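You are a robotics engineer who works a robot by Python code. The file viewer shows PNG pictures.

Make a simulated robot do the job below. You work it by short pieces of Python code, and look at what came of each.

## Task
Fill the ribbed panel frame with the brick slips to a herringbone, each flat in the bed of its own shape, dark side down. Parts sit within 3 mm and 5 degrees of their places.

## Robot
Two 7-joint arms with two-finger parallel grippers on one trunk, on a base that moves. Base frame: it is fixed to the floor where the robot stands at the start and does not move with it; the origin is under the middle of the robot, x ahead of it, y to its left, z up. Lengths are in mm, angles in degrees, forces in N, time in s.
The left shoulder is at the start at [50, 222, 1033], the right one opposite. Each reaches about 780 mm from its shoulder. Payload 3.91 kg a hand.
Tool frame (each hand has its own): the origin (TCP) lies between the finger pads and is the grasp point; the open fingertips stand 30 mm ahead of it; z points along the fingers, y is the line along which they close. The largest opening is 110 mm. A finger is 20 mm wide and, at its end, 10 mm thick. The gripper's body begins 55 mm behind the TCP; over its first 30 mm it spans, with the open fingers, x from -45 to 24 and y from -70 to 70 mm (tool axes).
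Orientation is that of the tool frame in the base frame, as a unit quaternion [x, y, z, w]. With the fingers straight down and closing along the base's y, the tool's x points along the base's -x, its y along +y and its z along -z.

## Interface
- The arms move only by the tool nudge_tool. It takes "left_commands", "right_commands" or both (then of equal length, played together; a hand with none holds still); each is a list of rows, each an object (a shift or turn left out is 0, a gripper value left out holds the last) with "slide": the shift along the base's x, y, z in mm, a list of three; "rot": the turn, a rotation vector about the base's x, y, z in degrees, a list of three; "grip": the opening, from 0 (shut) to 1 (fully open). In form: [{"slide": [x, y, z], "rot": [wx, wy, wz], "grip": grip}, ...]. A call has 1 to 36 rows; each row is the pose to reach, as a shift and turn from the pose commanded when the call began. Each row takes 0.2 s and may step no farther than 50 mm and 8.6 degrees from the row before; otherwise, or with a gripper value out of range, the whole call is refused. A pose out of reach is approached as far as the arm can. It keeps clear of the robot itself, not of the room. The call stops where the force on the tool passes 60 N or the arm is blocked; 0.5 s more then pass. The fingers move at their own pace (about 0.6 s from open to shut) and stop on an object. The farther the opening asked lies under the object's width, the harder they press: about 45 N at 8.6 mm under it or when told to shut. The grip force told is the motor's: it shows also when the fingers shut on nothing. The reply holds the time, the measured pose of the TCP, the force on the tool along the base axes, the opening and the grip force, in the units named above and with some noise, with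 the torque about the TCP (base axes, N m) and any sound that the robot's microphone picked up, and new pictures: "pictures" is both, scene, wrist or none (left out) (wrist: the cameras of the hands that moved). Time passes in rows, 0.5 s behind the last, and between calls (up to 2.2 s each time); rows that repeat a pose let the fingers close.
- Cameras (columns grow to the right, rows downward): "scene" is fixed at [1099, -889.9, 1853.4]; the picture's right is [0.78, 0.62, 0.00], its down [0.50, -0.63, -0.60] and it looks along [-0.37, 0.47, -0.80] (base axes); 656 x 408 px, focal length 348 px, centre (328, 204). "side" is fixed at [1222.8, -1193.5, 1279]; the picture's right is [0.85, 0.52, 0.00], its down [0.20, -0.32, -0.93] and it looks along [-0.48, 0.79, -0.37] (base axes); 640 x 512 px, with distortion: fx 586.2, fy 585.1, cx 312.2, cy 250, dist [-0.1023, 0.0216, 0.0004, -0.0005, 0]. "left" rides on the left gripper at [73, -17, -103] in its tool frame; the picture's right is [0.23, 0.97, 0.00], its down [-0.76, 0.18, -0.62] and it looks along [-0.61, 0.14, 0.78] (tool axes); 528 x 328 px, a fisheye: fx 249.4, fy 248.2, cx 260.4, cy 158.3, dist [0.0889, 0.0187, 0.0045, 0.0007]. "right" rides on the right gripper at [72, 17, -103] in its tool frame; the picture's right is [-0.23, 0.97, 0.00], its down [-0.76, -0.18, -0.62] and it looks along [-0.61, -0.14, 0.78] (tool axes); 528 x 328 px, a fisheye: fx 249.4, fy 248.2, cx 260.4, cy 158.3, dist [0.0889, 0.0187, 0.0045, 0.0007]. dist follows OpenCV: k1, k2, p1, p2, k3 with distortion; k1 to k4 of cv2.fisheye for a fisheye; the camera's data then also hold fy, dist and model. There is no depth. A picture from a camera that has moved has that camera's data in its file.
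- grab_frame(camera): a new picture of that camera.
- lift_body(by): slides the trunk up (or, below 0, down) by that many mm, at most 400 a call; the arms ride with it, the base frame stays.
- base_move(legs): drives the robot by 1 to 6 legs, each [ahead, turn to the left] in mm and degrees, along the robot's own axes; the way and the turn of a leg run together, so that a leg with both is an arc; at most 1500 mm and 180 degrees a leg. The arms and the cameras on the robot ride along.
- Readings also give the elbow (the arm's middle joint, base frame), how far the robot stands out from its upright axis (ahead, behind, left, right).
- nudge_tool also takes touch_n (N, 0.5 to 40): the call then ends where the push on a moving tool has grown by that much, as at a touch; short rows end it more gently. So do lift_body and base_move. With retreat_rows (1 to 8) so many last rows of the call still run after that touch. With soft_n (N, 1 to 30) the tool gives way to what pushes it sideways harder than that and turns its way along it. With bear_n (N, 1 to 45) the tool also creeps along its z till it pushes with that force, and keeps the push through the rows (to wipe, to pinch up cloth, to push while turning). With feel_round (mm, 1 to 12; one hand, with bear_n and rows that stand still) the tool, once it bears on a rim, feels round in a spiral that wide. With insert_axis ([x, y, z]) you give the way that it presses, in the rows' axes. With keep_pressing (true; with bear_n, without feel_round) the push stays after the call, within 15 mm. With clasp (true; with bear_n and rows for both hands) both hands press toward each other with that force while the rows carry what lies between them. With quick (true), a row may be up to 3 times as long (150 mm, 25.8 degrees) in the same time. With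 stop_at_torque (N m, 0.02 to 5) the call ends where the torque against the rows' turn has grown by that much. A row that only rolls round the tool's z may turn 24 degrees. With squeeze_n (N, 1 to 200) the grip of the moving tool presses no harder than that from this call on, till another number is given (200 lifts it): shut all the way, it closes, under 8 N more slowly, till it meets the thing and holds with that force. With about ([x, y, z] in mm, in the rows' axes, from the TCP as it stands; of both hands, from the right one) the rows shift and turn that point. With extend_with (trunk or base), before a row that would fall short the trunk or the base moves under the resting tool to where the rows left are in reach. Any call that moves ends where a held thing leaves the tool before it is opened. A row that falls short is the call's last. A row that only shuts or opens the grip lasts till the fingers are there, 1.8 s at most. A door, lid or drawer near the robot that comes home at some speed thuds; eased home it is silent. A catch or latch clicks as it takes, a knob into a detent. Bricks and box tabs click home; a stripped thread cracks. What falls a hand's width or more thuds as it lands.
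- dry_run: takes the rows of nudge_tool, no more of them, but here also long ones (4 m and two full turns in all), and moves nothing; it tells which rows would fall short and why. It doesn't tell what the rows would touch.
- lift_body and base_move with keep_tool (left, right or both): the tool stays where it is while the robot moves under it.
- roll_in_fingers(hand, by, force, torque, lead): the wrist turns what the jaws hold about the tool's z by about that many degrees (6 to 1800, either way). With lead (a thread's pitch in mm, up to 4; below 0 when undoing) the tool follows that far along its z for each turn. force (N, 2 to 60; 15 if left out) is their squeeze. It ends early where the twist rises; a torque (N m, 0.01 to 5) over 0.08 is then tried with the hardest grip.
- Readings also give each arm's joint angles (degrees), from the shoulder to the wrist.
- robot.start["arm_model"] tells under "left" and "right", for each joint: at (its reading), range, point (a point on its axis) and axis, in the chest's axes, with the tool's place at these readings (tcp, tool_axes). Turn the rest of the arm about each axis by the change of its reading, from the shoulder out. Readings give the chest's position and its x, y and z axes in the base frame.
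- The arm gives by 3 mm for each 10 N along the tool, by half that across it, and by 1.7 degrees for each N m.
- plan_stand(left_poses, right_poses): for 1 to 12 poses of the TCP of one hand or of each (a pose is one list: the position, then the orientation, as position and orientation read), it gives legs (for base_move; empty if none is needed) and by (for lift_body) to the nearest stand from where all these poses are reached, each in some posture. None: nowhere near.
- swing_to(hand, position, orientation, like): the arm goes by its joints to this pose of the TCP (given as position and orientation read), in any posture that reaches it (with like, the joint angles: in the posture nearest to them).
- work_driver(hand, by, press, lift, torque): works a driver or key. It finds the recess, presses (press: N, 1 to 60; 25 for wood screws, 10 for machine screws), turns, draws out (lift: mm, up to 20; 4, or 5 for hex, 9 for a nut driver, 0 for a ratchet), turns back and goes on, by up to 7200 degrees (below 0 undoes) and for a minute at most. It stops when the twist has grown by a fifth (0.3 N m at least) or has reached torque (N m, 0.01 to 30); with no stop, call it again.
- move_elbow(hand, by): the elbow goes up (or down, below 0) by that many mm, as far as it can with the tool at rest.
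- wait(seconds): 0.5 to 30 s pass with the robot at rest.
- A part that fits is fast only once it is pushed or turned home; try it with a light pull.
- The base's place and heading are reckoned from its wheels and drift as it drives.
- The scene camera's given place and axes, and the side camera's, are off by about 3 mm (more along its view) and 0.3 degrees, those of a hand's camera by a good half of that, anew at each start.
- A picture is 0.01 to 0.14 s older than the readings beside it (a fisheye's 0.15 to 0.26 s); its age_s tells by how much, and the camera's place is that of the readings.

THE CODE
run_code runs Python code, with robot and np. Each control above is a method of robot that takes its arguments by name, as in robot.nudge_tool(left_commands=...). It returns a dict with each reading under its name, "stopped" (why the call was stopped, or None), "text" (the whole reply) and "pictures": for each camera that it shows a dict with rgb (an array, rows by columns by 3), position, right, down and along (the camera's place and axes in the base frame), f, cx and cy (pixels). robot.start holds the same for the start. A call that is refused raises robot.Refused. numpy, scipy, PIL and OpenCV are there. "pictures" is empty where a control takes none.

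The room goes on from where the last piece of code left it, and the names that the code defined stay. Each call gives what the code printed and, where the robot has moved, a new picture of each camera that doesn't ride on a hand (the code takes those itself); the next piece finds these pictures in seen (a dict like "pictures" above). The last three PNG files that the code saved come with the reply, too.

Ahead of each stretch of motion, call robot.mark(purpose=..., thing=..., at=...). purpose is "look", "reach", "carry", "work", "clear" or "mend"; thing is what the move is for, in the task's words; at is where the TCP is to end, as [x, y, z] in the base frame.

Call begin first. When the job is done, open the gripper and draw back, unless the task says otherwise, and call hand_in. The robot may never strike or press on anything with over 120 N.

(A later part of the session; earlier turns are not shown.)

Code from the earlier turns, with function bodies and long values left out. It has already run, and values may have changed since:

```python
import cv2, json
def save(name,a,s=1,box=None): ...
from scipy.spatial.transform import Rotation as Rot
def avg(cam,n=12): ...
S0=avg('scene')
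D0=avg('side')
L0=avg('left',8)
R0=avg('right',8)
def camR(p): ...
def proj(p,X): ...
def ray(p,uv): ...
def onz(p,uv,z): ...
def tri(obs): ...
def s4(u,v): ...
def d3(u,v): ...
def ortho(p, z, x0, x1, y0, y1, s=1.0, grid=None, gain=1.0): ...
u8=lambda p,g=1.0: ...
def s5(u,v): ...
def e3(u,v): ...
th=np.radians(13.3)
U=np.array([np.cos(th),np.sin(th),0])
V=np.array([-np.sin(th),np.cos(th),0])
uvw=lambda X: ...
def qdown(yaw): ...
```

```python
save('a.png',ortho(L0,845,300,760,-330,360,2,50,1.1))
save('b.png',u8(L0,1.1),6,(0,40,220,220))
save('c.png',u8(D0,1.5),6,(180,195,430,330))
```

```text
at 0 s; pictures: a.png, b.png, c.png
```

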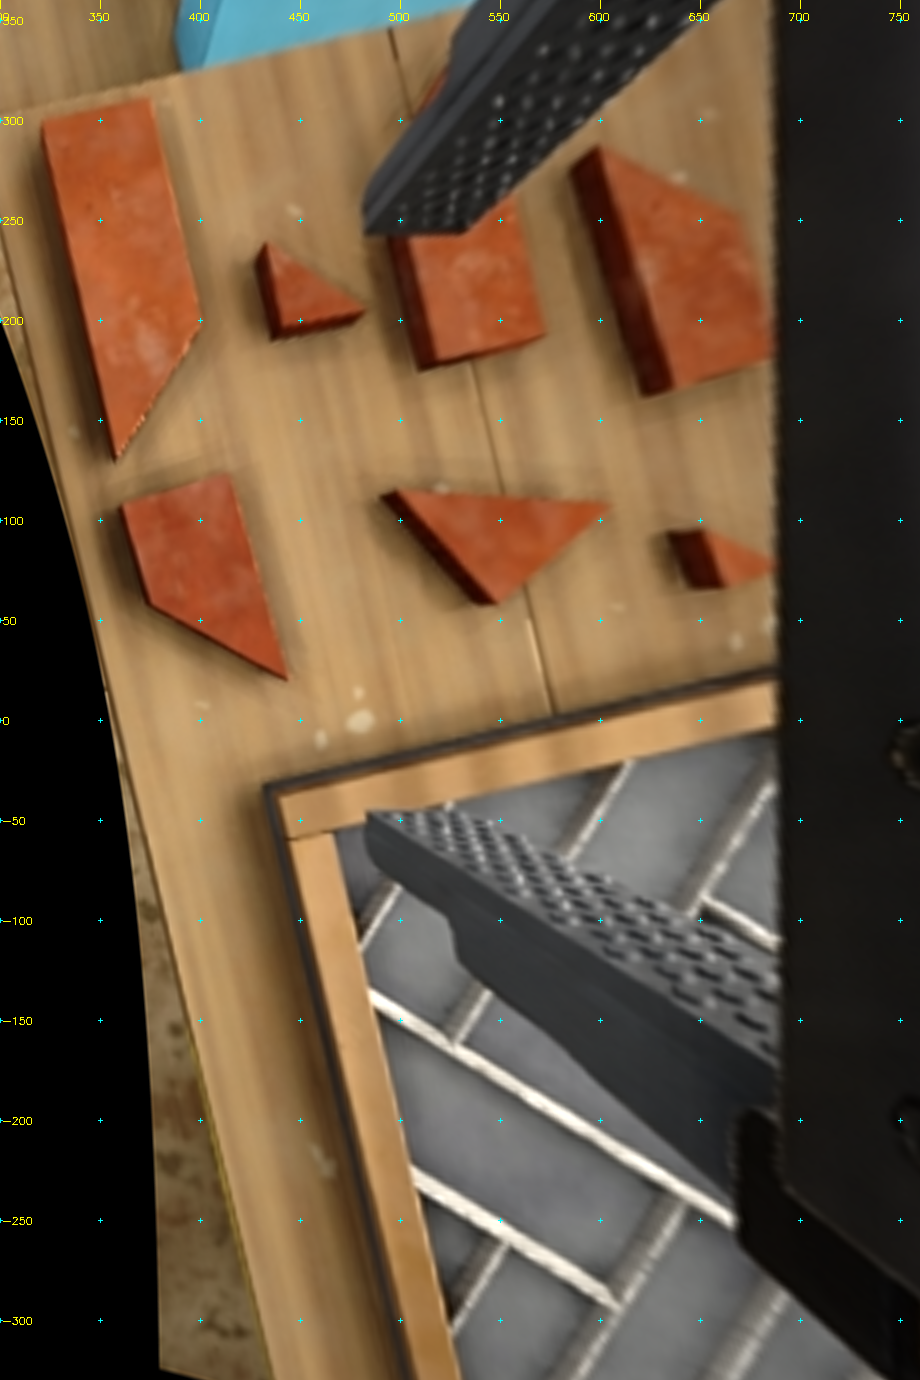

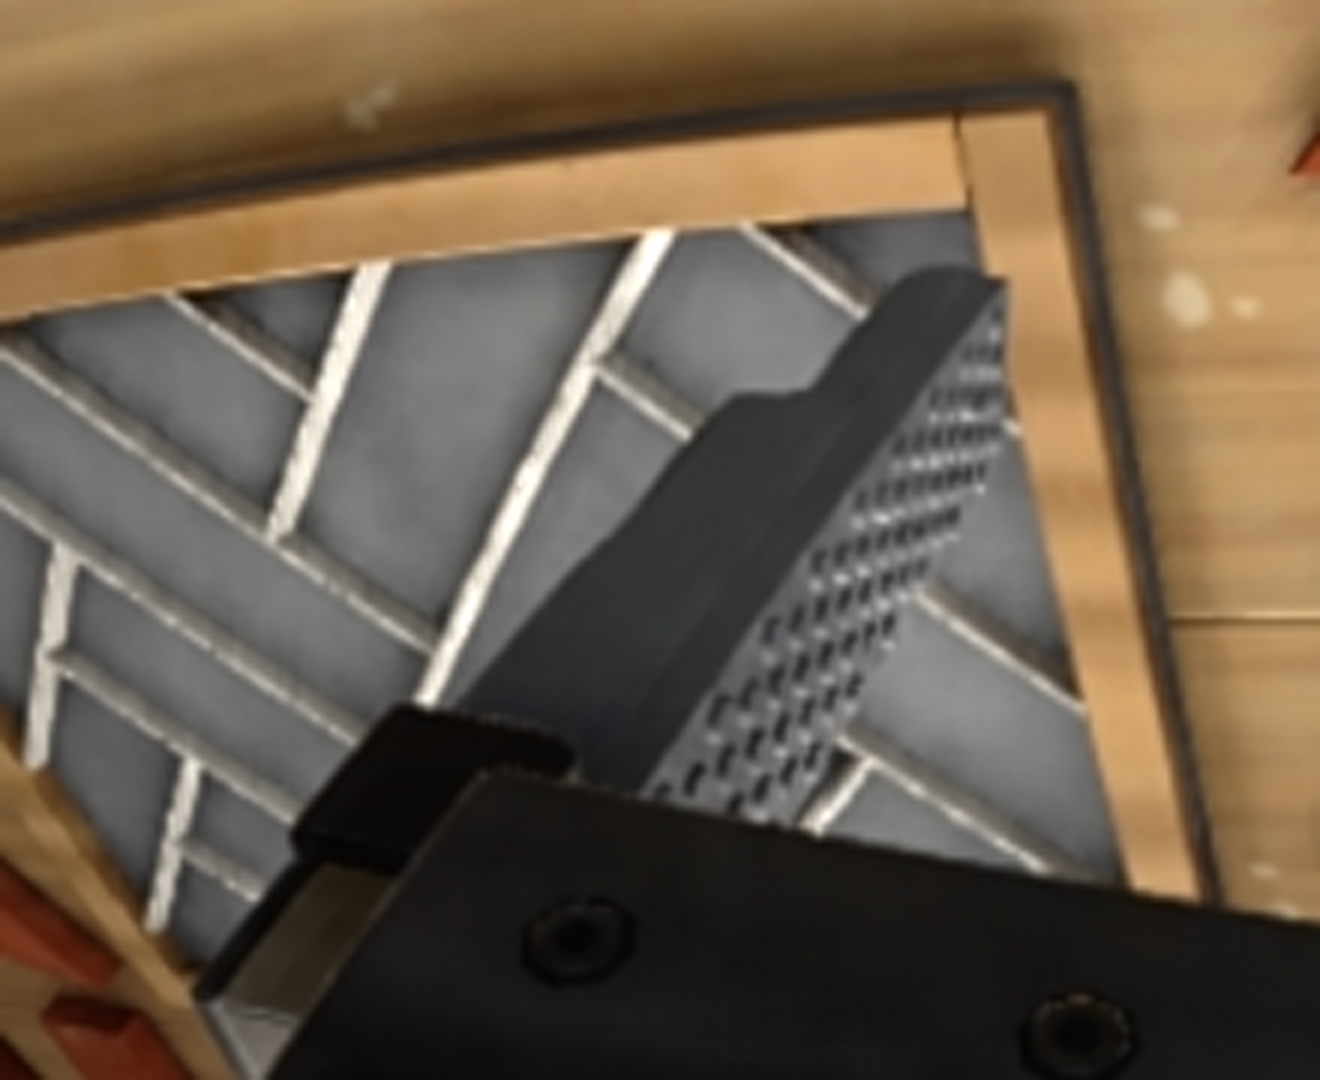

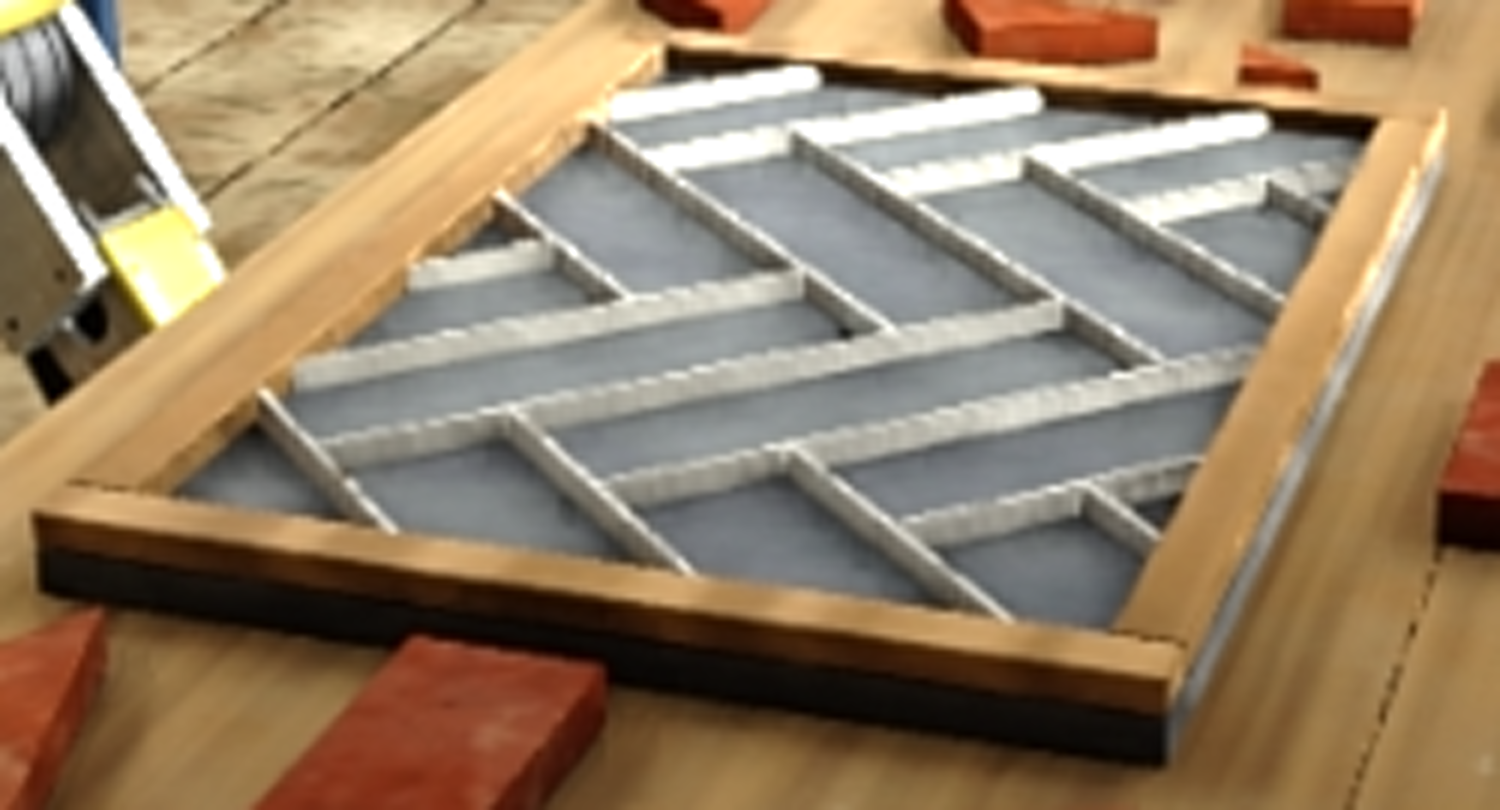

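```python
from scipy.ndimage import map_coordinates, gaussian_filter
def R2(a): a=np.radians(a);return np.array([[np.cos(a),-np.sin(a)],[np.sin(a),np.cos(a)]])
def clip(poly,n,c):
    out=[];m=len(poly)
    for i in range(m):
        a,b=poly[i],poly[(i+1)%m];da,db=a@n-c,b@n-c
        if da<=0: out.append(a)
        if da*db<0: out.append(a+(b-a)*da/(da-db))
    return np.array(out)
def area_c(P):
    x,y=P[:,0],P[:,1];x1,y1=np.roll(x,-1),np.roll(y,-1);c=x*y1-x1*y;A=c.sum()/2
    return A,np.array([((x+x1)*c).sum(),((y+y1)*c).sum()])/(6*A)
CELL={1:(-2,-1,-2,1),2:(-1,0,-1,2),3:(0,1,0,3),4:(1,2,1,4),5:(2,3,2,5),6:(2,5,1,2),7:(1,4,0,1),8:(0,3,-1,0),9:(-1,2,-2,-1),10:(-2,1,-3,-2),11:(1,2,-5,-2),12:(2,3,-4,-1),13:(3,4,-3,0),14:(4,5,-2,1),15:(5,6,-1,2),16:(5,8,-2,-1),17:(4,7,-3,-2),18:(3,6,-4,-3),19:(2,5,-5,-4)}
G=dict(fx=661,fy=-242,fa=13.4,Wi=291,Hi=451,bw=22,zt=849,p=64.5,oa=-64,ob=146,rt=3,zr=849,zf=839,z0=826,T=19,j=9,g=3)
def cellpoly(G,k,ins,gap):
    s0,s1,t0,t1=np.array(CELL[k])*G['p']
    P=np.array([[s0+ins,t0+ins],[s1-ins,t0+ins],[s1-ins,t1-ins],[s0+ins,t1-ins]])@R2(-45).T+[G['oa'],G['ob']]
    for n,c in [((1,0),G['Wi']/2),((-1,0),G['Wi']/2),((0,1),G['Hi']/2),((0,-1),G['Hi']/2)]:
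        P=clip(P,np.array(n,float),c-gap)
    return P
def f2w(G,P): return np.asarray(P)@R2(G['fa']).T+[G['fx'],G['fy']]
def z3(P,z): P=np.asarray(P,float);return np.concatenate([P,np.broadcast_to(z,P.shape[:-1])[...,None]],-1)
def drawpolys(p,polys,s=3,box=None,gain=1.2,pts=None):
    im=u8(p,gain);x0,y0=(box[0],box[1]) if box else (0,0)
    if box: im=im[box[1]:box[3],box[0]:box[2]]
    im=cv2.resize(im,None,fx=s,fy=s,interpolation=cv2.INTER_CUBIC)
    f=lambda uv:np.round(((uv-[x0,y0]+.5)*s-.5)*16).astype(np.int32)
    for P,col in polys:
        Q=np.concatenate([np.linspace(P[i],P[(i+1)%len(P)],10) for i in range(len(P))])
        uv=proj(p,Q)
        if np.abs(uv).max()<3000: cv2.polylines(im,[f(uv)],True,col,1,cv2.LINE_AA,4)
    if pts is not None:
        for q in f(np.asarray(pts)): cv2.circle(im,tuple(int(a) for a in q),20,(255,0,255),-1,cv2.LINE_AA,4)
    return im
def bedpolys(G,col=(0,255,0)): return [(z3(f2w(G,cellpoly(G,k,G['rt']/2,0)),G['zr']),col) for k in CELL]
save('a.png',drawpolys(S0,bedpolys(G),7,(260,135,420,285)))
save('b.png',drawpolys(D0,bedpolys(G),6,(180,195,430,330)))
save('c.png',drawpolys(L0,bedpolys(G),6,(0,40,220,220)))
```

```text
at 0 s; pictures: a.png, b.png, c.png
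```

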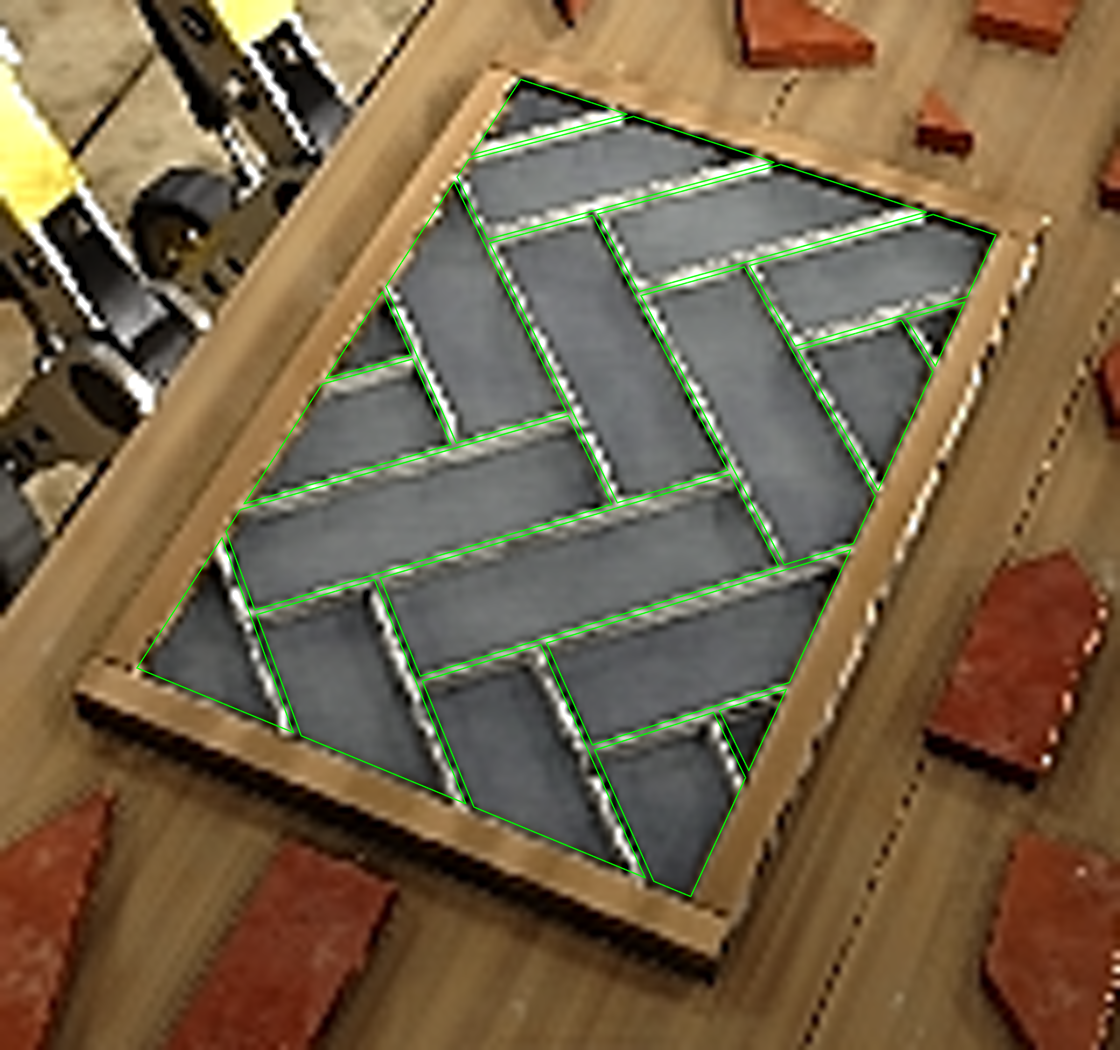

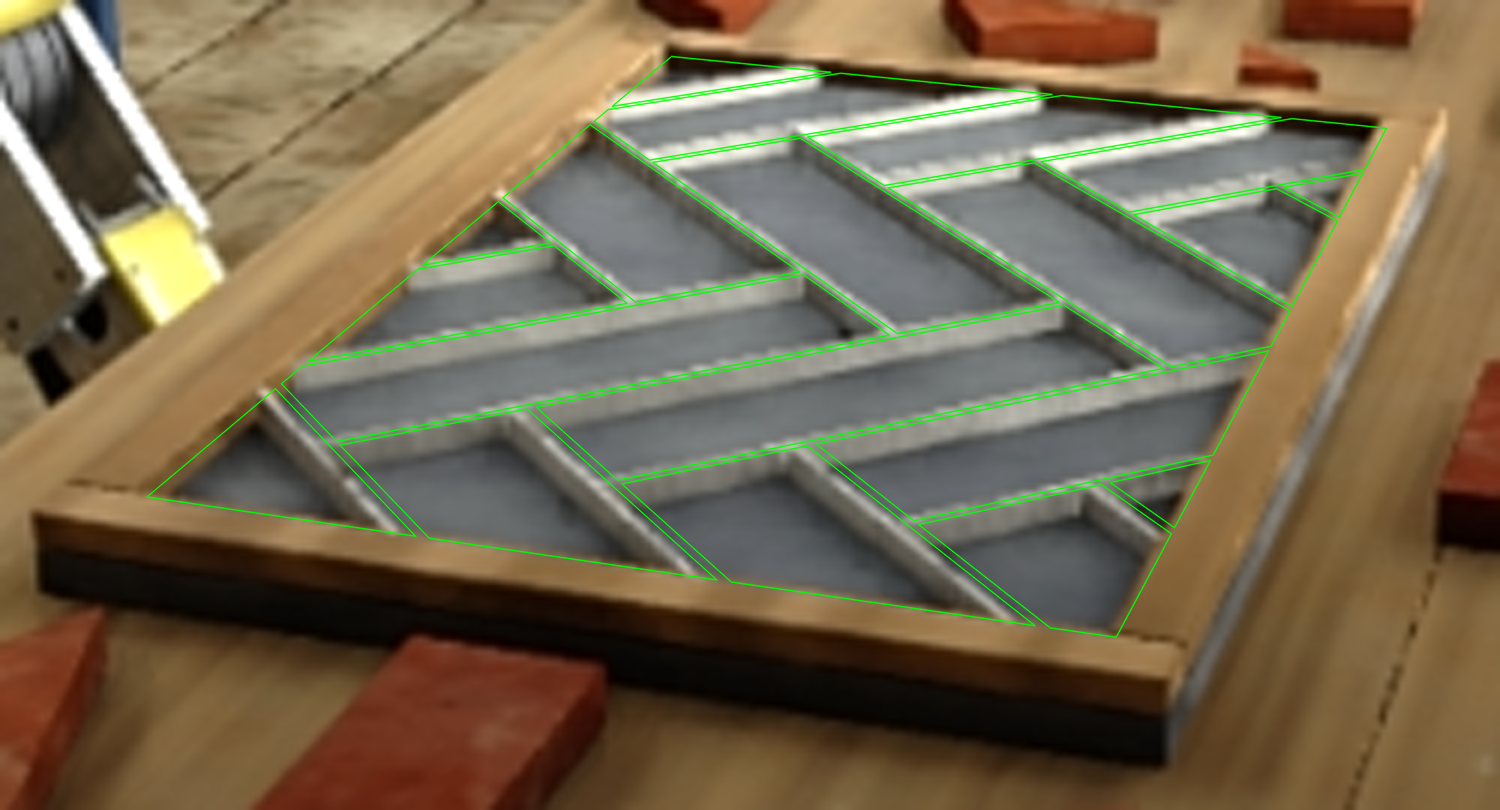

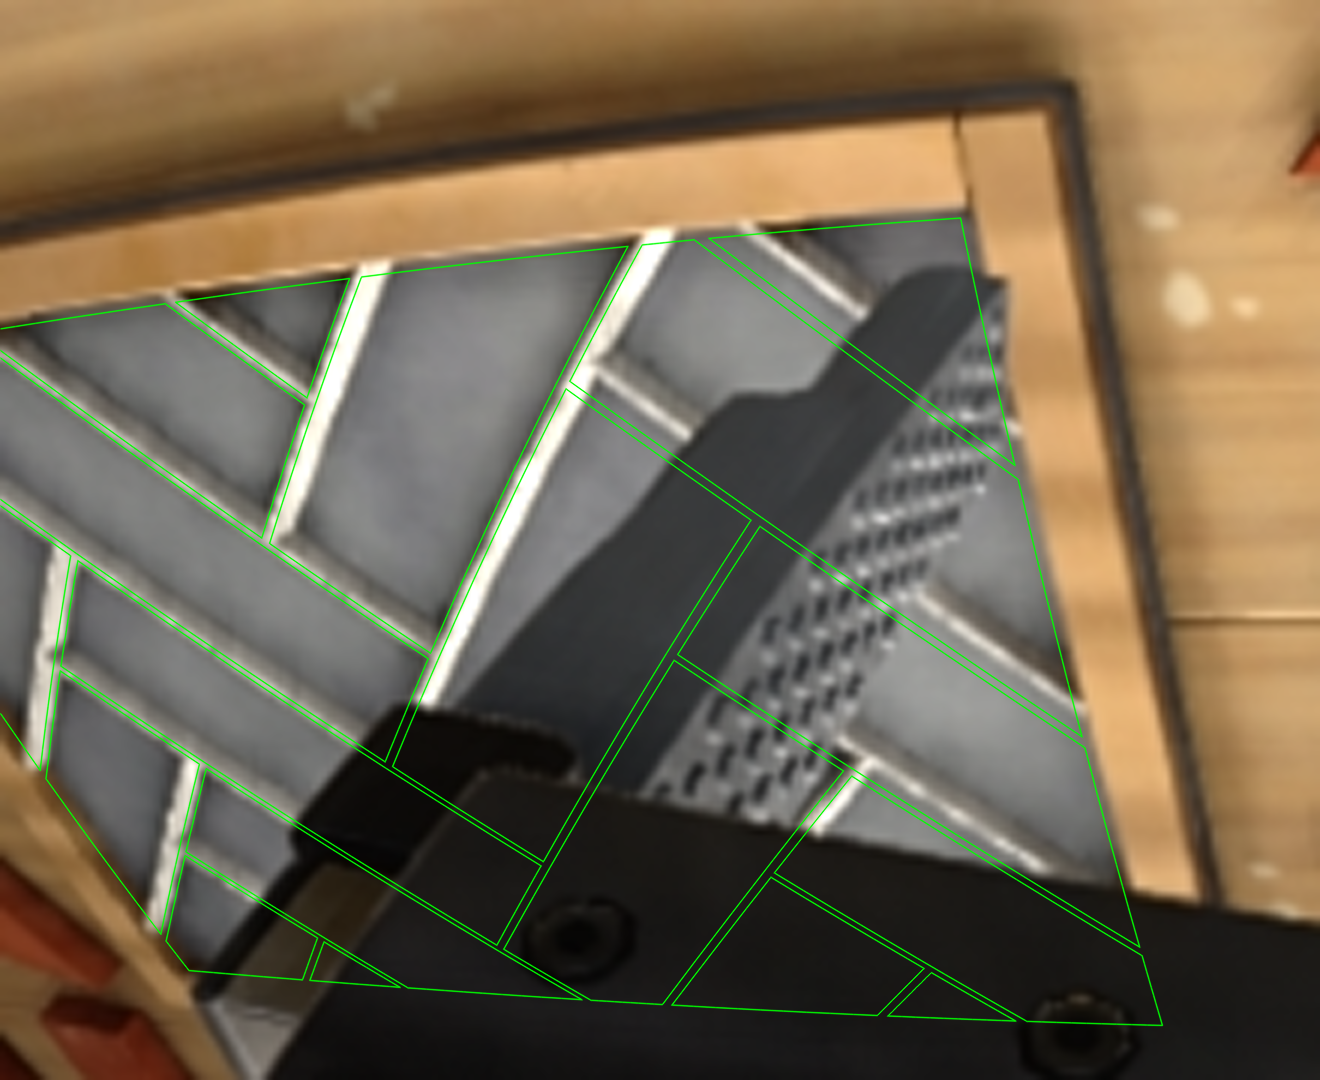

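```python
G.update(p=63.5,oa=-65,ob=146,zr=850,zt=850)
def slipshape(G,k):
    P=cellpoly(G,k,G['j']/2,G['g']);return P
C0={k:area_c(slipshape(G,k))[1] for k in CELL}
for k in CELL:
    P=slipshape(G,k);print(k,round(area_c(P)[0]),np.linalg.norm(np.roll(P,-1,0)-P,axis=1))
# rough top outlines read from the rectified scene picture
o=lambda L:np.array([[250+u/1.1,420-v/1.1] for u,v in L])
rough={'a':np.array([[321,298],[375,311],[400,199],[358,130]]),'b':np.array([[361,106],[414,123],[443,21],[374,58]]),'c':np.array([[433,238],[482,204],[441,195]]),
'd':np.array([[498,116],[604,108],[549,58]]),'e':np.array([[652,94],[691,75],[663,67]]),'f':o([(273,150),(318,90),(356,256),(298,270)]),'g':np.array([[600,287],[668,252],[690,183],[637,166]]),
'h':o([(535,160),(594,147),(636,352),(577,365)]),'i':o([(655,427),(676,427),(726,489),(684,528),(651,490)]),'j':o([(706,627),(742,650),(766,760),(706,773),(682,663)]),
'k':o([(776,794),(834,777),(877,908),(798,868)]),'l':o([(912,797),(938,822),(916,845)]),'m':o([(756,1022),(939,1004),(966,1023),(971,1056),(762,1082)]),
'n':o([(777,1182),(946,1138),(900,1208),(792,1238)]),'o':o([(695,1225),(750,1232),(744,1287)]),'p':o([(469,1292),(669,1231),(687,1287),(487,1348)]),
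'q':o([(486,1033),(545,1019),(593,1222),(546,1234),(527,1221)]),'r':o([(393,1069),(476,1218),(439,1239),(418,1235),(370,1150)]),'s':o([(715,1016),(706,1116),(646,1112),(650,1072)])}
def ccw(P): return P if area_c(P)[0]>0 else P[::-1]
from scipy.optimize import linear_sum_assignment
names=list(rough);cost=np.zeros((19,19));ang=np.zeros((19,19));costm=np.zeros((19,19))
for i,n in enumerate(names):
    Q=ccw(rough[n].astype(float));A,c=area_c(Q);Qc=(Q-c).astype(np.float32)
    for k in CELL:
        P=slipshape(G,k)-C0[k];B=area_c(P)[0]
        for mir in (0,1):
            PP=P if not mir else (P*[1,-1])[::-1]
            best=(0,0)
            for a in np.arange(-180,180,1.):
                I=cv2.intersectConvexConvex((PP@R2(a).T).astype(np.float32),Qc)[0]
                if I/(A+B-I)>best[0]: best=(I/(A+B-I),a)
            if mir: costm[i,k-1]=best[0]
            else: cost[i,k-1],ang[i,k-1]=best
r,c=linear_sum_assignment(-cost)
SL={}
for i,k in zip(r,c):
    cc=area_c(ccw(rough[names[i]].astype(float)))[1];SL[k+1]=np.array([cc[0],cc[1],ang[i,k]])
    o_=np.argsort(-cost[i])[:3]
    print(names[i],'bed',k+1,round(cost[i,k],3),SL[k+1],'| best',[(int(q+1),round(cost[i,q],2)) for q in o_],'mirror',int(costm[i].argmax()+1),round(costm[i].max(),2))
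```

```text
1 1672 [81.8 57.8 57.8]
2 7346 [ 46.1 162.7  77.1  99.8  11.9]
3 7381 [ 54.5 162.7  77.1 108.2]
4 6489 [ 54.5 102.9  42.2  34.8 108.2]
5 464 [30.4 43.1 30.4]
6 3635 [93.9 77.1 39.4 54.5]
7 9778 [181.5  39.4  21.3 166.4  54.5]
8 9892 [181.5  54.5 181.5  54.5]
9 7458 [109.6  54.5 164.1  77.1]
10 688 [37.1 37.1 52.5]
11 3998 [100.6  54.5  46.1  77.1]
12 9856 [ 46.1 181.5  54.5 173.1  11.9]
13 9892 [ 54.5 181.5  54.5 181.5]
14 7096 [ 54.5 102.9  77.1 157.4]
15 464 [30.4 43.1 30.4]
16 3560 [76.6 12.2 64.8 39.4 54.5]
17 5662 [ 76.6  77.1 131.1  54.5]
18 5662 [ 76.6  77.1 131.1  54.5]
19 3229 [  4.7  77.1 113.7  77.1]
a bed 9 0.933 [361.9 233.1 148. ] | best [(9, np.float64(0.93)), (3, np.float64(0.92)), (2, np.float64(0.92))] mirror 14 0.89
b bed 11 0.916 [401.7  76.3  61. ] | best [(11, np.float64(0.92)), (6, np.float64(0.77)), (16, np.float64(0.76))] mirror 6 0.83
c bed 10 0.75 [ 452.   212.3 -127. ] | best [(10, np.float64(0.75)), (1, np.float64(0.55)), (15, np.float64(0.51))] mirror 10 0.75
d bed 19 0.889 [550.3  94.   40. ] | best [(19, np.float64(0.89)), (16, np.float64(0.7)), (6, np.float64(0.7))] mirror 19 0.89
e bed 5 0.885 [668.7  78.7  64. ] | best [(15, np.float64(0.88)), (5, np.float64(0.88)), (10, np.float64(0.61))] mirror 15 0.88
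f bed 3 0.949 [534.4 246.3  58. ] | best [(3, np.float64(0.95)), (2, np.float64(0.95)), (9, np.float64(0.94))] mirror 14 0.96
g bed 18 0.95 [646.  222.3 153. ] | best [(18, np.float64(0.95)), (17, np.float64(0.95)), (4, np.float64(0.77))] mirror 4 0.76
h bed 8 0.942 [782.3 187.3 -33. ] | best [(8, np.float64(0.94)), (13, np.float64(0.94)), (12, np.float64(0.94))] mirror 8 0.94
i bed 16 0.915 [869.7 -13.2 179. ] | best [(16, np.float64(0.92)), (6, np.float64(0.9)), (11, np.float64(0.79))] mirror 11 0.9
j bed 4 0.951 [ 906.7 -219.9   56. ] | best [(4, np.float64(0.95)), (14, np.float64(0.82)), (2, np.float64(0.81))] mirror 4 0.95
k bed 17 0.933 [ 999.6 -341.5  -26. ] | best [(18, np.float64(0.93)), (17, np.float64(0.93)), (4, np.float64(0.76))] mirror 4 0.75
l bed 15 0.927 [1088.2 -326.7 -175. ] | best [(15, np.float64(0.93)), (5, np.float64(0.93)), (10, np.float64(0.69))] mirror 15 0.93
m bed 7 0.928 [1031.2 -526.7   51. ] | best [(7, np.float64(0.93)), (8, np.float64(0.92)), (13, np.float64(0.92))] mirror 12 0.92
n bed 14 0.945 [1026.2 -661.2  -31. ] | best [(14, np.float64(0.95)), (4, np.float64(0.84)), (18, np.float64(0.79))] mirror 2 0.91
o bed 1 0.758 [ 913.3 -714.5  -99. ] | best [(1, np.float64(0.76)), (10, np.float64(0.54)), (19, np.float64(0.39))] mirror 1 0.76
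p bed 13 0.938 [ 775.5 -752.3  -28. ] | best [(8, np.float64(0.94)), (13, np.float64(0.94)), (12, np.float64(0.93))] mirror 8 0.94
q bed 12 0.923 [ 739.9 -605.4   58. ] | best [(12, np.float64(0.92)), (8, np.float64(0.92)), (13, np.float64(0.92))] mirror 8 0.92
r bed 2 0.926 [ 629.1 -641.8   74. ] | best [(2, np.float64(0.93)), (3, np.float64(0.92)), (9, np.float64(0.91))] mirror 14 0.96
s bed 6 0.953 [ 871.6 -559.3  129. ] | best [(6, np.float64(0.95)), (16, np.float64(0.94)), (11, np.float64(0.8))] mirror 11 0.87
at 0 s; pictures: none, as the robot has not moved
```

```python
lib=r'''
def corr(p,d):
    q=dict(p);M=camR(p);M2=Rot.from_rotvec(np.radians(d[3:6])).as_matrix()@M
    q['position']=p['position']+np.asarray(d[:3])@M;q['right'],q['down'],q['along']=M2;return q
def slipworld(G,k,pose): return (slipshape(G,k)-C0[k])@R2(pose[2]).T+pose[:2]
def occluded(cam,X,poly,z0,z1,m=0.0):
    # segment X->cam through convex prism grown by m
    d=cam-X;t0=np.full(len(X),1e-4);t1=np.ones(len(X))
    e=np.roll(poly,-1,0)-poly;n=np.stack([e[:,1],-e[:,0]],1);n/=np.linalg.norm(n,axis=1)[:,None]+1e-12
    N=np.vstack([np.c_[n,np.zeros(len(n))],[[0,0,1],[0,0,-1]]]);c=np.r_[(n*poly).sum(1),z1,-z0]+m
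    a=X@N.T-c;b=d@N.T
    with np.errstate(divide='ignore',invalid='ignore'): t=-a/b
    t0=np.maximum(t0,np.where(b<0,t,-np.inf).max(1));t1=np.minimum(t1,np.where(b>0,t,np.inf).min(1))
    return t0<t1
def measure(p,X,D,N,chan,pol,rng,thr):
    uv=proj(p,X);t=proj(p,X+D)-uv;t/=np.linalg.norm(t,axis=1)[:,None];n=np.stack([t[:,1],-t[:,0]],1)
    n*=np.sign(((proj(p,X+N)-uv)*n).sum(1))[:,None]
    I=np.asarray(p['rgb'],np.float32)@np.asarray(chan,np.float32)
    s=np.arange(-rng-1.5,rng+1.51,0.25);w=np.array([-1.5,-.75,0,.75,1.5])
    Q=uv[:,None,None,:]+s[None,:,None,None]*n[:,None,None,:]+w[None,None,:,None]*t[:,None,None,:]
    v=map_coordinates(I,[Q[...,1],Q[...,0]],order=3,mode='nearest').mean(2)
    g=(v[:,4:]-v[:,:-4]);ss=s[2:-2]
    g=g*pol if pol else np.abs(g)
    gw=g*np.exp(-0.5*(ss/(rng*1.2))**2)[None,:]
    i=gw.argmax(1);ii=np.clip(i,2,len(ss)-3);r=np.arange(len(X))
    for _ in range(3):
        ii=np.clip(ii+(g[r,ii+1]>g[r,ii])*1-(g[r,ii-1]>np.maximum(g[r,ii],g[r,ii+1]))*1,2,len(ss)-3)
    a,b,c=g[r,ii-2],g[r,ii],g[r,ii+2];den=a-2*b+c
    off=np.where(den<-1e-6,0.5*(a-c)/np.minimum(den,-1e-6),0)*0.5
    d=ss[ii]+np.clip(off,-.5,.5)
    H,W=I.shape
    ok=(b>thr)&(np.abs(d)<=rng)&(uv[:,0]>4)&(uv[:,0]<W-5)&(uv[:,1]>4)&(uv[:,1]<H-5)
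    return uv+n*d[:,None],n,ok,b
def edgepts(P,step,end):
    # samples on polygon edges: edge index, fraction
    I=[];F=[]
    for i in range(len(P)):
        l=np.linalg.norm(P[(i+1)%len(P)]-P[i])
        if l<2*end+1:
            if l>1.5*end: I.append(i);F.append(.5)
            continue
        m=max(1,int((l-2*end)/step)+1)
        for f in (np.linspace(end,l-end,m) if m>1 else [l/2]): I.append(i);F.append(f/l)
    return np.array(I,int),np.array(F)
def edgegeo(P,I,F):
    a=P[I];b=P[(I+1)%len(P)];d=b-a;d=d/np.linalg.norm(d,axis=1)[:,None]
    return a+(b-a)*F[:,None],d,np.stack([d[:,1],-d[:,0]],1)
def rect(w,h): return np.array([[-w,-h],[w,-h],[w,h],[-w,h]])/2.
def toolpose(p,hand):
    cr=np.array(CAMT[hand]);M=camR(p);Rt=M.T@cr;return Rt,p['position']-Rt@CAMP[hand]
def gripmask(p,hand,width,grow=3):
    # pixels hidden by the hand's own body and fingers
    m=np.zeros((328,528),np.uint8)
    body=np.array([[0,328],[0,290],[30,205],[46,180],[60,150],[100,150],[100,166],[200,184],[340,204],[435,212],[470,270],[500,328]])
    if hand=='right': body=np.array([[20,328],[55,268],[80,208],[112,205],[112,211],[200,203],[330,181],[430,160],[455,156],[474,185],[484,220],[528,300],[528,328]])
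    cv2.fillPoly(m,[body.astype(np.int32)],1)
    Rt,t=toolpose(p,hand);h=width/2
    for sg in (1,-1):
        for (za,zb,th,xw) in ((5,31,10.5,10.5),(-55,8,19,11),(-58,-45,28,14)):
            B=np.array([[x,sg*y,z] for x in (-xw,xw) for y in (h-1,h+th) for z in np.linspace(za,zb,4)])
            cv2.fillConvexPoly(m,cv2.convexHull(np.round(proj(p,B@Rt.T+t)).astype(np.int32)),1)
    return cv2.dilate(m,np.ones((2*grow+1,2*grow+1),np.uint8))>0
'''
exec(lib)
CAMP={};CAMT={}
for hand,p in (('left',robot.start['pictures']['left']),('right',robot.start['pictures']['right'])):
    Rt=Rot.from_quat(robot.start[hand+'_orientation']).as_matrix();t=np.array(robot.start[hand+'_position'])
    CAMP[hand]=Rt.T@(p['position']-t);CAMT[hand]=camR(p)@Rt;print(CAMP[hand]);print(np.array2string(CAMT[hand],precision=4))
ps=[robot.grab_frame(camera='left')['pictures']['left'] for _ in range(5)]
for q in ps: print(q['position'],np.array2string(q['along'],precision=4),np.array2string(q['right'],precision=4))
ims=[]
for hand,p in (('left',L0),('right',R0)):
    m=gripmask(p,hand,110,1);im=u8(p,1.3).copy();im[m]=im[m]*0.6+np.array([0,80,0]);ims.append(im)
save('a.png',np.vstack(ims),2)
```

```text
[  73.   -18.6 -103.9]
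[[ 0.2285  0.9736  0.0002]
 [-0.7611  0.1787 -0.6235]
 [-0.607   0.1423  0.7818]]
[  71.7   16.6 -102.8]
[[-0.2275  0.9738  0.0006]
 [-0.7618 -0.1776 -0.623 ]
 [-0.6065 -0.1422  0.7822]]
[ 323.9   56.5 1179.5] [ 0.607   0.1423 -0.7819] [-0.2284  0.9736 -0.0002]
[ 323.9   56.5 1179.5] [ 0.607   0.1423 -0.7819] [-0.2284  0.9736 -0.0002]
[ 323.9   56.5 1179.5] [ 0.607   0.1423 -0.7819] [-0.2284  0.9736 -0.0002]
[ 323.9   56.5 1179.5] [ 0.607   0.1423 -0.7819] [-0.2284  0.9736 -0.0002]
[ 323.9   56.5 1179.5] [ 0.607   0.1423 -0.7819] [-0.2284  0.9736 -0.0002]
at 0 s; pictures: a.png
```

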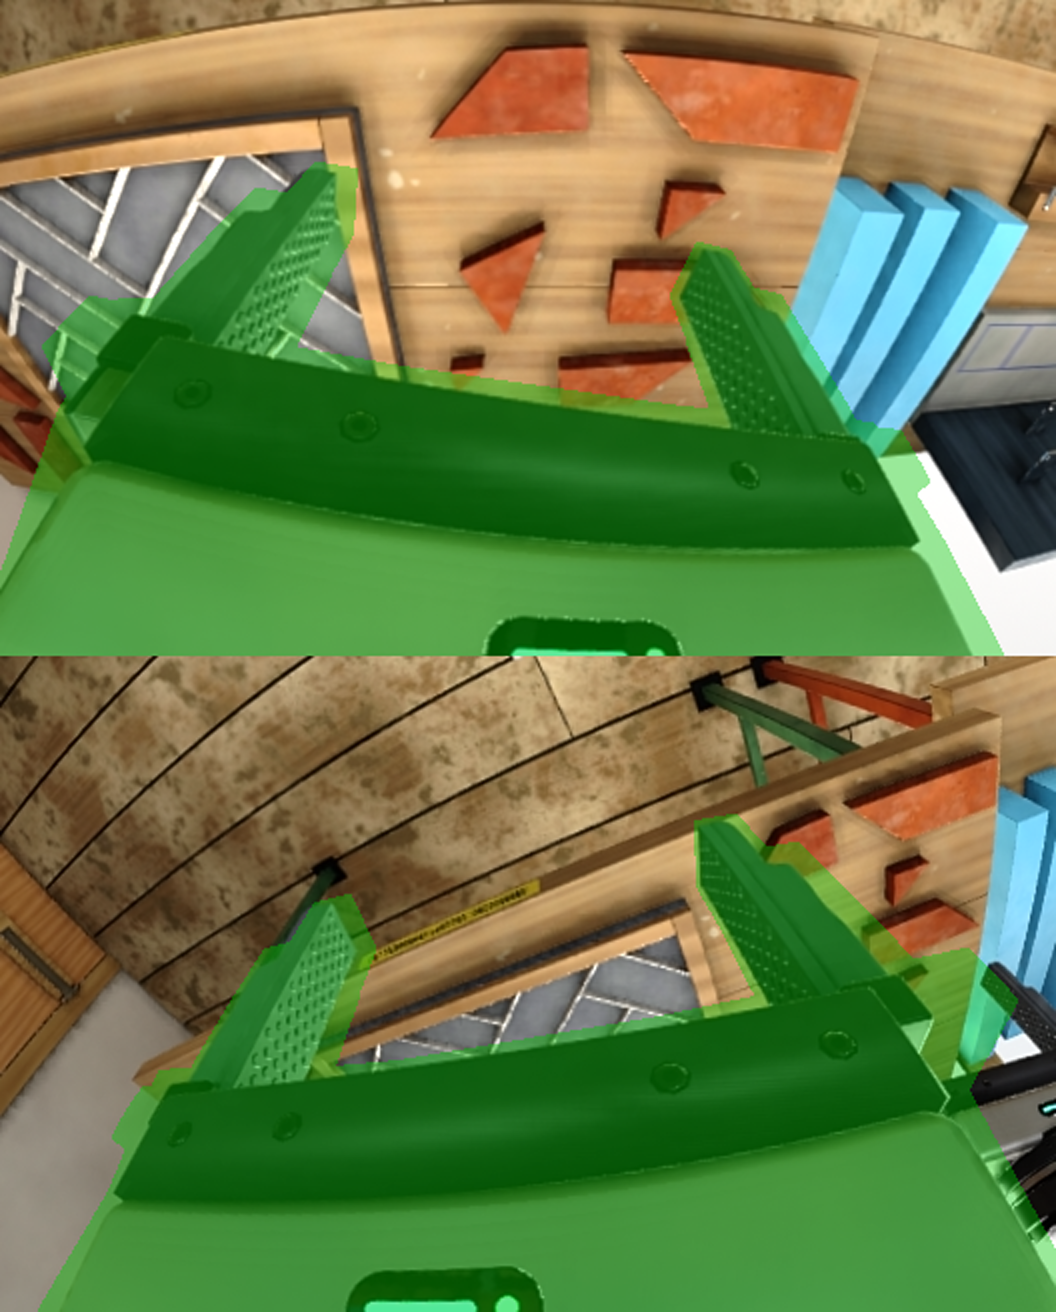

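```python
lib2=r'''
RED=(1,-1.25,0);BLU=(0,0.3,0.7);LUM=(.4,.4,.2);WOOD=(1,0,-1)
def featpts(G,SLp,f):
    kind=f['kind'];k=f.get('k')
    if kind=='slip': P=slipworld(G,k,SLp[k]);z=G['z0']+G['T']*f['top']
    elif kind=='rib': P=f2w(G,cellpoly(G,k,G['rt']/2,0));z=np.where(f['top']>0,G['zr'],G['zf'])
    elif kind=='bin': P=f2w(G,rect(G['Wi'],G['Hi']));z=np.where(f['top']>0,G['zt'],G['zf'])
    elif kind=='bout': P=f2w(G,rect(G['Wi']+2*G['bw'],G['Hi']+2*G['bw']));z=np.where(f['top']>0,G['zt'],G['z0'])
    if f.get('nv',len(P))!=len(P): raise ValueError('shape change %s %s'%(kind,k))
    X,D,N=edgegeo(P,f['I'],f['F']);return z3(X,z),z3(D,0.),z3(N,0.)
def features(G,SLp,p,mask,rng,slips,frame=True,extra=(),step=8,skipbeds=(),maxd=1e9):
    cam=p['position'];out=[]
    prisms=[(k,slipworld(G,k,SLp[k]),G['z0'],G['z0']+G['T']) for k in slips]+[(-1,)+tuple(e) for e in extra]
    FR=f2w(G,rect(G['Wi']+2*G['bw'],G['Hi']+2*G['bw']))
    def add(f,chan,pol,thr,wt,own=None,fr=False):
        if not len(f['I']): return
        X,D,N=featpts(G,SLp,f);ok=np.linalg.norm(X-cam,axis=1)<maxd
        dist=np.linalg.norm(X-cam,axis=1).mean();m=2.0*dist/p['f']
        for k,P,a,b in prisms:
            if k!=own: ok&=~occluded(cam,X,P,a,b,m)
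            if k!=own and k>0 and f['kind']=='slip':
                far=X+(X-cam)/np.abs(X[:,2:]-cam[2])*25;ok&=~occluded(cam,far,P,a,b,m)
        if fr: ok&=~occluded(cam,X,FR,G['z0'],G['zt'],m)
        if f['kind']=='rib':
            for sg in (1,-1):
                for B in (rect(G['bw'],G['Hi']+40)+[sg*(G['Wi']+G['bw'])/2,0],rect(G['Wi']+40,G['bw'])+[0,sg*(G['Hi']+G['bw'])/2]):
                    ok&=~occluded(cam,X,f2w(G,B),G['z0'],G['zt'],m)
        ok&=((X-cam)@p['along'])>20
        uv=proj(p,X);H,W=p['rgb'].shape[:2]
        ok&=(uv[:,0]>4)&(uv[:,0]<W-5)&(uv[:,1]>4)&(uv[:,1]<H-5)
        if mask is not None: ok&=~mask[np.clip(uv[:,1],0,H-1).astype(int),np.clip(uv[:,0],0,W-1).astype(int)]
        if not ok.any(): return
        q,n,o2,b=measure(p,X[ok],D[ok],N[ok],chan,pol,rng,thr)
        if not o2.any(): return
        g=dict(f);idx=np.where(ok)[0][o2]
        g['I']=f['I'][idx];g['F']=f['F'][idx];g['top']=f['top'][idx];g['q']=q[o2];g['n']=n[o2];g['w']=wt;out.append(g)
    def sub(kind,k,P,I,F,sel,top): return dict(kind=kind,k=k,nv=len(P),I=I[sel],F=F[sel],top=np.full(sel.sum(),top,float))
    for k in slips:
        P=slipworld(G,k,SLp[k]);px=np.linalg.norm(z3(P.mean(0),G['z0'])-cam)/p['f']
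        I,F=edgepts(P,max(step*.6,2*px),max(3,2.2*px));X,D,N=edgegeo(P,I,F)
        h=((cam[:2]-X)*N).sum(1)/np.linalg.norm(cam-z3(X,G['z0']),axis=1)*G['T']/px
        add(sub('slip',k,P,I,F,h<0.0,1),RED,-1,5,1.0,k,True)
        add(sub('slip',k,P,I,F,h>3,1),(1,0,0),-1,22,1.0,k,True)
        add(sub('slip',k,P,I,F,h>3,0),(0,1,0),1,8,0.6,k,True)
    if frame:
        for k in CELL:
            if k in skipbeds: continue
            Pl=cellpoly(G,k,G['rt']/2,0);P=f2w(G,Pl);px=np.linalg.norm(z3(P.mean(0),G['zr'])-cam)/p['f']
            I,F=edgepts(P,max(step,2*px),max(9,3*px))
            if not len(I): continue
            X,D,N=edgegeo(P,I,F);Dl=edgegeo(Pl,I,F)[1];diag=np.abs(np.abs(Dl[:,0])-.707)<.1
            h=-((cam[:2]-X)*N).sum(1)/np.linalg.norm(cam-z3(X,G['zr']),axis=1)*10/px
            add(sub('rib',k,P,I,F,diag&(h<0),1),BLU,1,12,1.0)
            add(sub('rib',k,P,I,F,diag&(h>3),0),BLU,1,25,0.4)
        P=f2w(G,rect(G['Wi'],G['Hi']));I,F=edgepts(P,step,10);X,D,N=edgegeo(P,I,F);px=np.linalg.norm(z3(X,G['zr'])-cam,axis=1)/p['f']
        h=-((cam[:2]-X)*N).sum(1)/np.linalg.norm(cam-z3(X,G['zr']),axis=1)*10/px
        add(sub('bin',0,P,I,F,h<0,1),WOOD,1,15,1.0)
        add(sub('bin',0,P,I,F,h>2.5,1),(1,0,0),1,30,1.0)
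        P=f2w(G,rect(G['Wi']+2*G['bw'],G['Hi']+2*G['bw']));I,F=edgepts(P,step,10);X,D,N=edgegeo(P,I,F);px=np.linalg.norm(z3(X,G['zr'])-cam,axis=1)/p['f']
        h=((cam[:2]-X)*N).sum(1)/np.linalg.norm(cam-z3(X,G['zr']),axis=1)*10/px
        add(sub('bout',0,P,I,F,h>2.5,1),(1,0,0),-1,25,0.7)
        add(sub('bout',0,P,I,F,h>2.5,0),(1,0,0),1,15,0.5)
    return out
def resid(G,SLp,p,fs):
    if not fs: return np.zeros(0)
    X=np.vstack([featpts(G,SLp,f)[0] for f in fs]);q=np.vstack([f['q'] for f in fs]);n=np.vstack([f['n'] for f in fs]);w=np.concatenate([np.full(len(f['q']),f['w']) for f in fs])
    return ((proj(p,X)-q)*n).sum(1)*w
'''
exec(lib2)
CC={c:np.zeros(6) for c in ('scene','side','left','right')}
views=[dict(c='scene',p=S0,mask=None),dict(c='side',p=D0,mask=None),dict(c='left',p=L0,mask=gripmask(L0,'left',110,1)),dict(c='right',p=R0,mask=gripmask(R0,'right',110,1))]
views[3]['mask'][:,488:]=True
def bundle(views,gk,rng,freecam=True,slips=tuple(CELL)):
    global G,SL,CC
    for v in views: v['fs']=features(G,SL,corr(v['p'],CC[v['c']]),v['mask'],rng,slips)
    cams=list(CC)
    def un(x):
        g=dict(G);g.update(zip(gk,x[:len(gk)]));o=len(gk)
        s=dict(SL);s.update({k:x[o+3*i:o+3*i+3] for i,k in enumerate(slips)});o+=3*len(slips)
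        return g,s,{c:x[o+6*i:o+6*i+6] for i,c in enumerate(cams)}
    x0=np.r_[[G[k] for k in gk],np.concatenate([SL[k] for k in slips]),np.concatenate([CC[c] for c in cams])]
    def fun(x):
        g,s,cc=un(x);r=[resid(g,s,corr(v['p'],cc[v['c']]),v['fs'])/0.3 for v in views]
        return np.concatenate(r),np.concatenate([cc[c]/np.array([3,3,4,.3,.3,.3])*(1.7 if c in('left','right') else 1)*4 for c in cams])
    x=x0.copy()
    for it in range(3):
        r,pr=fun(x);J=[]
        for i in range(len(x)):
            y=x.copy();y[i]+=1e-3;a,b=fun(y);J.append(np.r_[a-r,b-pr]/1e-3)
        J=np.array(J).T
        dx=np.zeros(len(x))
        for _ in range(6):
            rr=r+J[:len(r)]@dx;w=np.r_[1/np.sqrt(1+(rr/1.5)**2),np.ones(len(pr))]
            A=J*w[:,None];dx=-np.linalg.solve(A.T@A+1e-2*np.eye(len(x)),A.T@(np.r_[r,pr]*w))
        x+=dx
        if np.abs(dx).max()<.3: break
    G,SL,CC=un(x)
    for v in views:
        r=resid(G,SL,corr(v['p'],CC[v['c']]),v['fs']);print(v['c'],len(r),'med',round(np.median(np.abs(r)),2),end='; ')
    print({k:round(float(G[k]),2) for k in gk})
import time;t0=time.time()
bundle(views,['fx','fy','fa','Wi','Hi','p','oa','ob','zt','zr'],4)
print(time.time()-t0)
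```

```text
Traceback (most recent call last):
  File "code10", line 103, in <module>
    bundle(views,['fx','fy','fa','Wi','Hi','p','oa','ob','zt','zr'],4)
    ~~~~~~^^^^^^^^^^^^^^^^^^^^^^^^^^^^^^^^^^^^^^^^^^^^^^^^^^^^^^^^^^^^
  File "code10", line 88, in bundle
    r,pr=fun(x);J=[]
         ~~~^^^
  File "code10", line 84, in fun
    g,s,cc=un(x);r=[resid(g,s,corr(v['p'],cc[v['c']]),v['fs'])/0.3 for v in views]
                    ~~~~~^^^^^^^^^^^^^^^^^^^^^^^^^^^^^^^^^^^^^
ValueError: shape change slip 19
at 0 s; pictures: none, as the robot has not moved
```

```python
E45=R2(-45);NL=np.array([-E45[:,1],E45[:,0],E45[:,1],-E45[:,0],[1,0],[-1,0],[0,1],[0,-1]],float)
def lines(G,k,ins,gap):
    s0,s1,t0,t1=CELL[k];p=G['p']
    c=np.array([-t0*p-ins,s1*p-ins,t1*p-ins,-s0*p-ins,G['Wi']/2-gap,G['Wi']/2-gap,G['Hi']/2-gap,G['Hi']/2-gap])
    c[:4]+=NL[:4]@np.array([G['oa'],G['ob']]);return c
def cellpoly_free(G,k,ins,gap):
    c=lines(G,k,ins,gap);P=rect(2000,2000)
    for n,cc in zip(NL,c): P=clip(P,n,cc)
    return P
ACT={}
def setact(G,minlen=2.5):
    for k in CELL:
        for key,(ins,gap) in (('s',(G['j']/2,G['g'])),('b',(G['rt']/2,0))):
            P=cellpoly_free(G,k,ins,gap);e=np.roll(P,-1,0)-P;l=np.linalg.norm(e,axis=1)
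            a=[int(np.argmax(NL@np.array([x[1],-x[0]]))) for x,ll in zip(e,l) if ll>minlen]
            a=np.array(a);M=np.linalg.inv(np.stack([NL[np.roll(a,1)],NL[a]],1));ACT[k,key]=(a,M)
def cellpoly(G,k,ins,gap):
    a,M=ACT[k,'b' if gap==0 else 's'];c=lines(G,k,ins,gap)
    return np.einsum('ijk,ik->ij',M,np.stack([c[np.roll(a,1)],c[a]],1))
setact(G);t0=time.time()
bundle(views,['fx','fy','fa','Wi','Hi','p','oa','ob','zt','zr'],4)
print(time.time()-t0);setact(G)
ALL=['fx','fy','fa','Wi','Hi','p','oa','ob','zt','zr','zf','z0','T','j','g','bw','rt']
bundle(views,ALL,3);setact(G)
bundle(views,ALL,2);setact(G)
bundle(views,ALL,1.5);setact(G)
for c in CC: print(c,np.array2string(CC[c],precision=2))
def slippolys(ks=CELL): return [(z3(slipworld(G,k,SL[k]),G['z0']+G['T']),(0,255,255)) for k in ks]
def show(v,s,box=None,gain=1.3,ks=CELL,dots=False): return drawpolys(corr(v['p'],CC[v['c']]),bedpolys(G)+slippolys(ks),s,box,gain,np.vstack([f['q'] for f in v['fs']]) if dots else None)
save('a.png',show(views[0],5,(220,80,470,390)))
save('b.png',show(views[1],3,(90,150,560,460)))
save('c.png',show(views[2],3.5,(0,0,450,230),1.1))
```

```text
scene 739 med 0.22; side 1566 med 0.17; left 483 med 0.17; right 342 med 0.11; {'fx': 657.63, 'fy': -242.55, 'fa': 13.13, 'Wi': 296.32, 'Hi': 456.0, 'p': 65.74, 'oa': -64.63, 'ob': 151.74, 'zt': 852.67, 'zr': 851.14}
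9.63871717453003
scene 741 med 0.2; side 1542 med 0.11; left 487 med 0.16; right 367 med 0.08; {'fx': 658.24, 'fy': -241.69, 'fa': 13.13, 'Wi': 296.57, 'Hi': 455.72, 'p': 66.81, 'oa': -66.05, 'ob': 154.43, 'zt': 849.19, 'zr': 847.14, 'zf': 838.4, 'z0': 821.93, 'T': 19.41, 'j': 10.56, 'g': -0.39, 'bw': 21.44, 'rt': 5.01}
scene 749 med 0.2; side 1540 med 0.11; left 475 med 0.15; right 360 med 0.08; {'fx': 658.34, 'fy': -241.62, 'fa': 13.13, 'Wi': 296.78, 'Hi': 455.36, 'p': 66.85, 'oa': -66.32, 'ob': 154.66, 'zt': 848.9, 'zr': 846.64, 'zf': 837.95, 'z0': 821.66, 'T': 19.37, 'j': 10.59, 'g': -0.74, 'bw': 21.48, 'rt': 5.7}
scene 747 med 0.19; side 1538 med 0.1; left 468 med 0.15; right 362 med 0.08; {'fx': 658.32, 'fy': -241.64, 'fa': 13.14, 'Wi': 296.7, 'Hi': 455.31, 'p': 66.81, 'oa': -66.24, 'ob': 154.58, 'zt': 848.8, 'zr': 846.57, 'zf': 837.85, 'z0': 821.55, 'T': 19.37, 'j': 10.57, 'g': -0.59, 'bw': 21.45, 'rt': 5.59}
scene [ 1.9  -1.16 -0.42 -0.01  0.08 -0.19]
side [ 0.43 -0.64 -1.15  0.14 -0.04 -0.18]
left [-1.53 -0.84  0.46 -0.08 -0.14 -0.3 ]
right [ 0.89 -0.4  -0.87 -0.02 -0.13  0.01]
at 0 s; pictures: a.png, b.png, c.png
```

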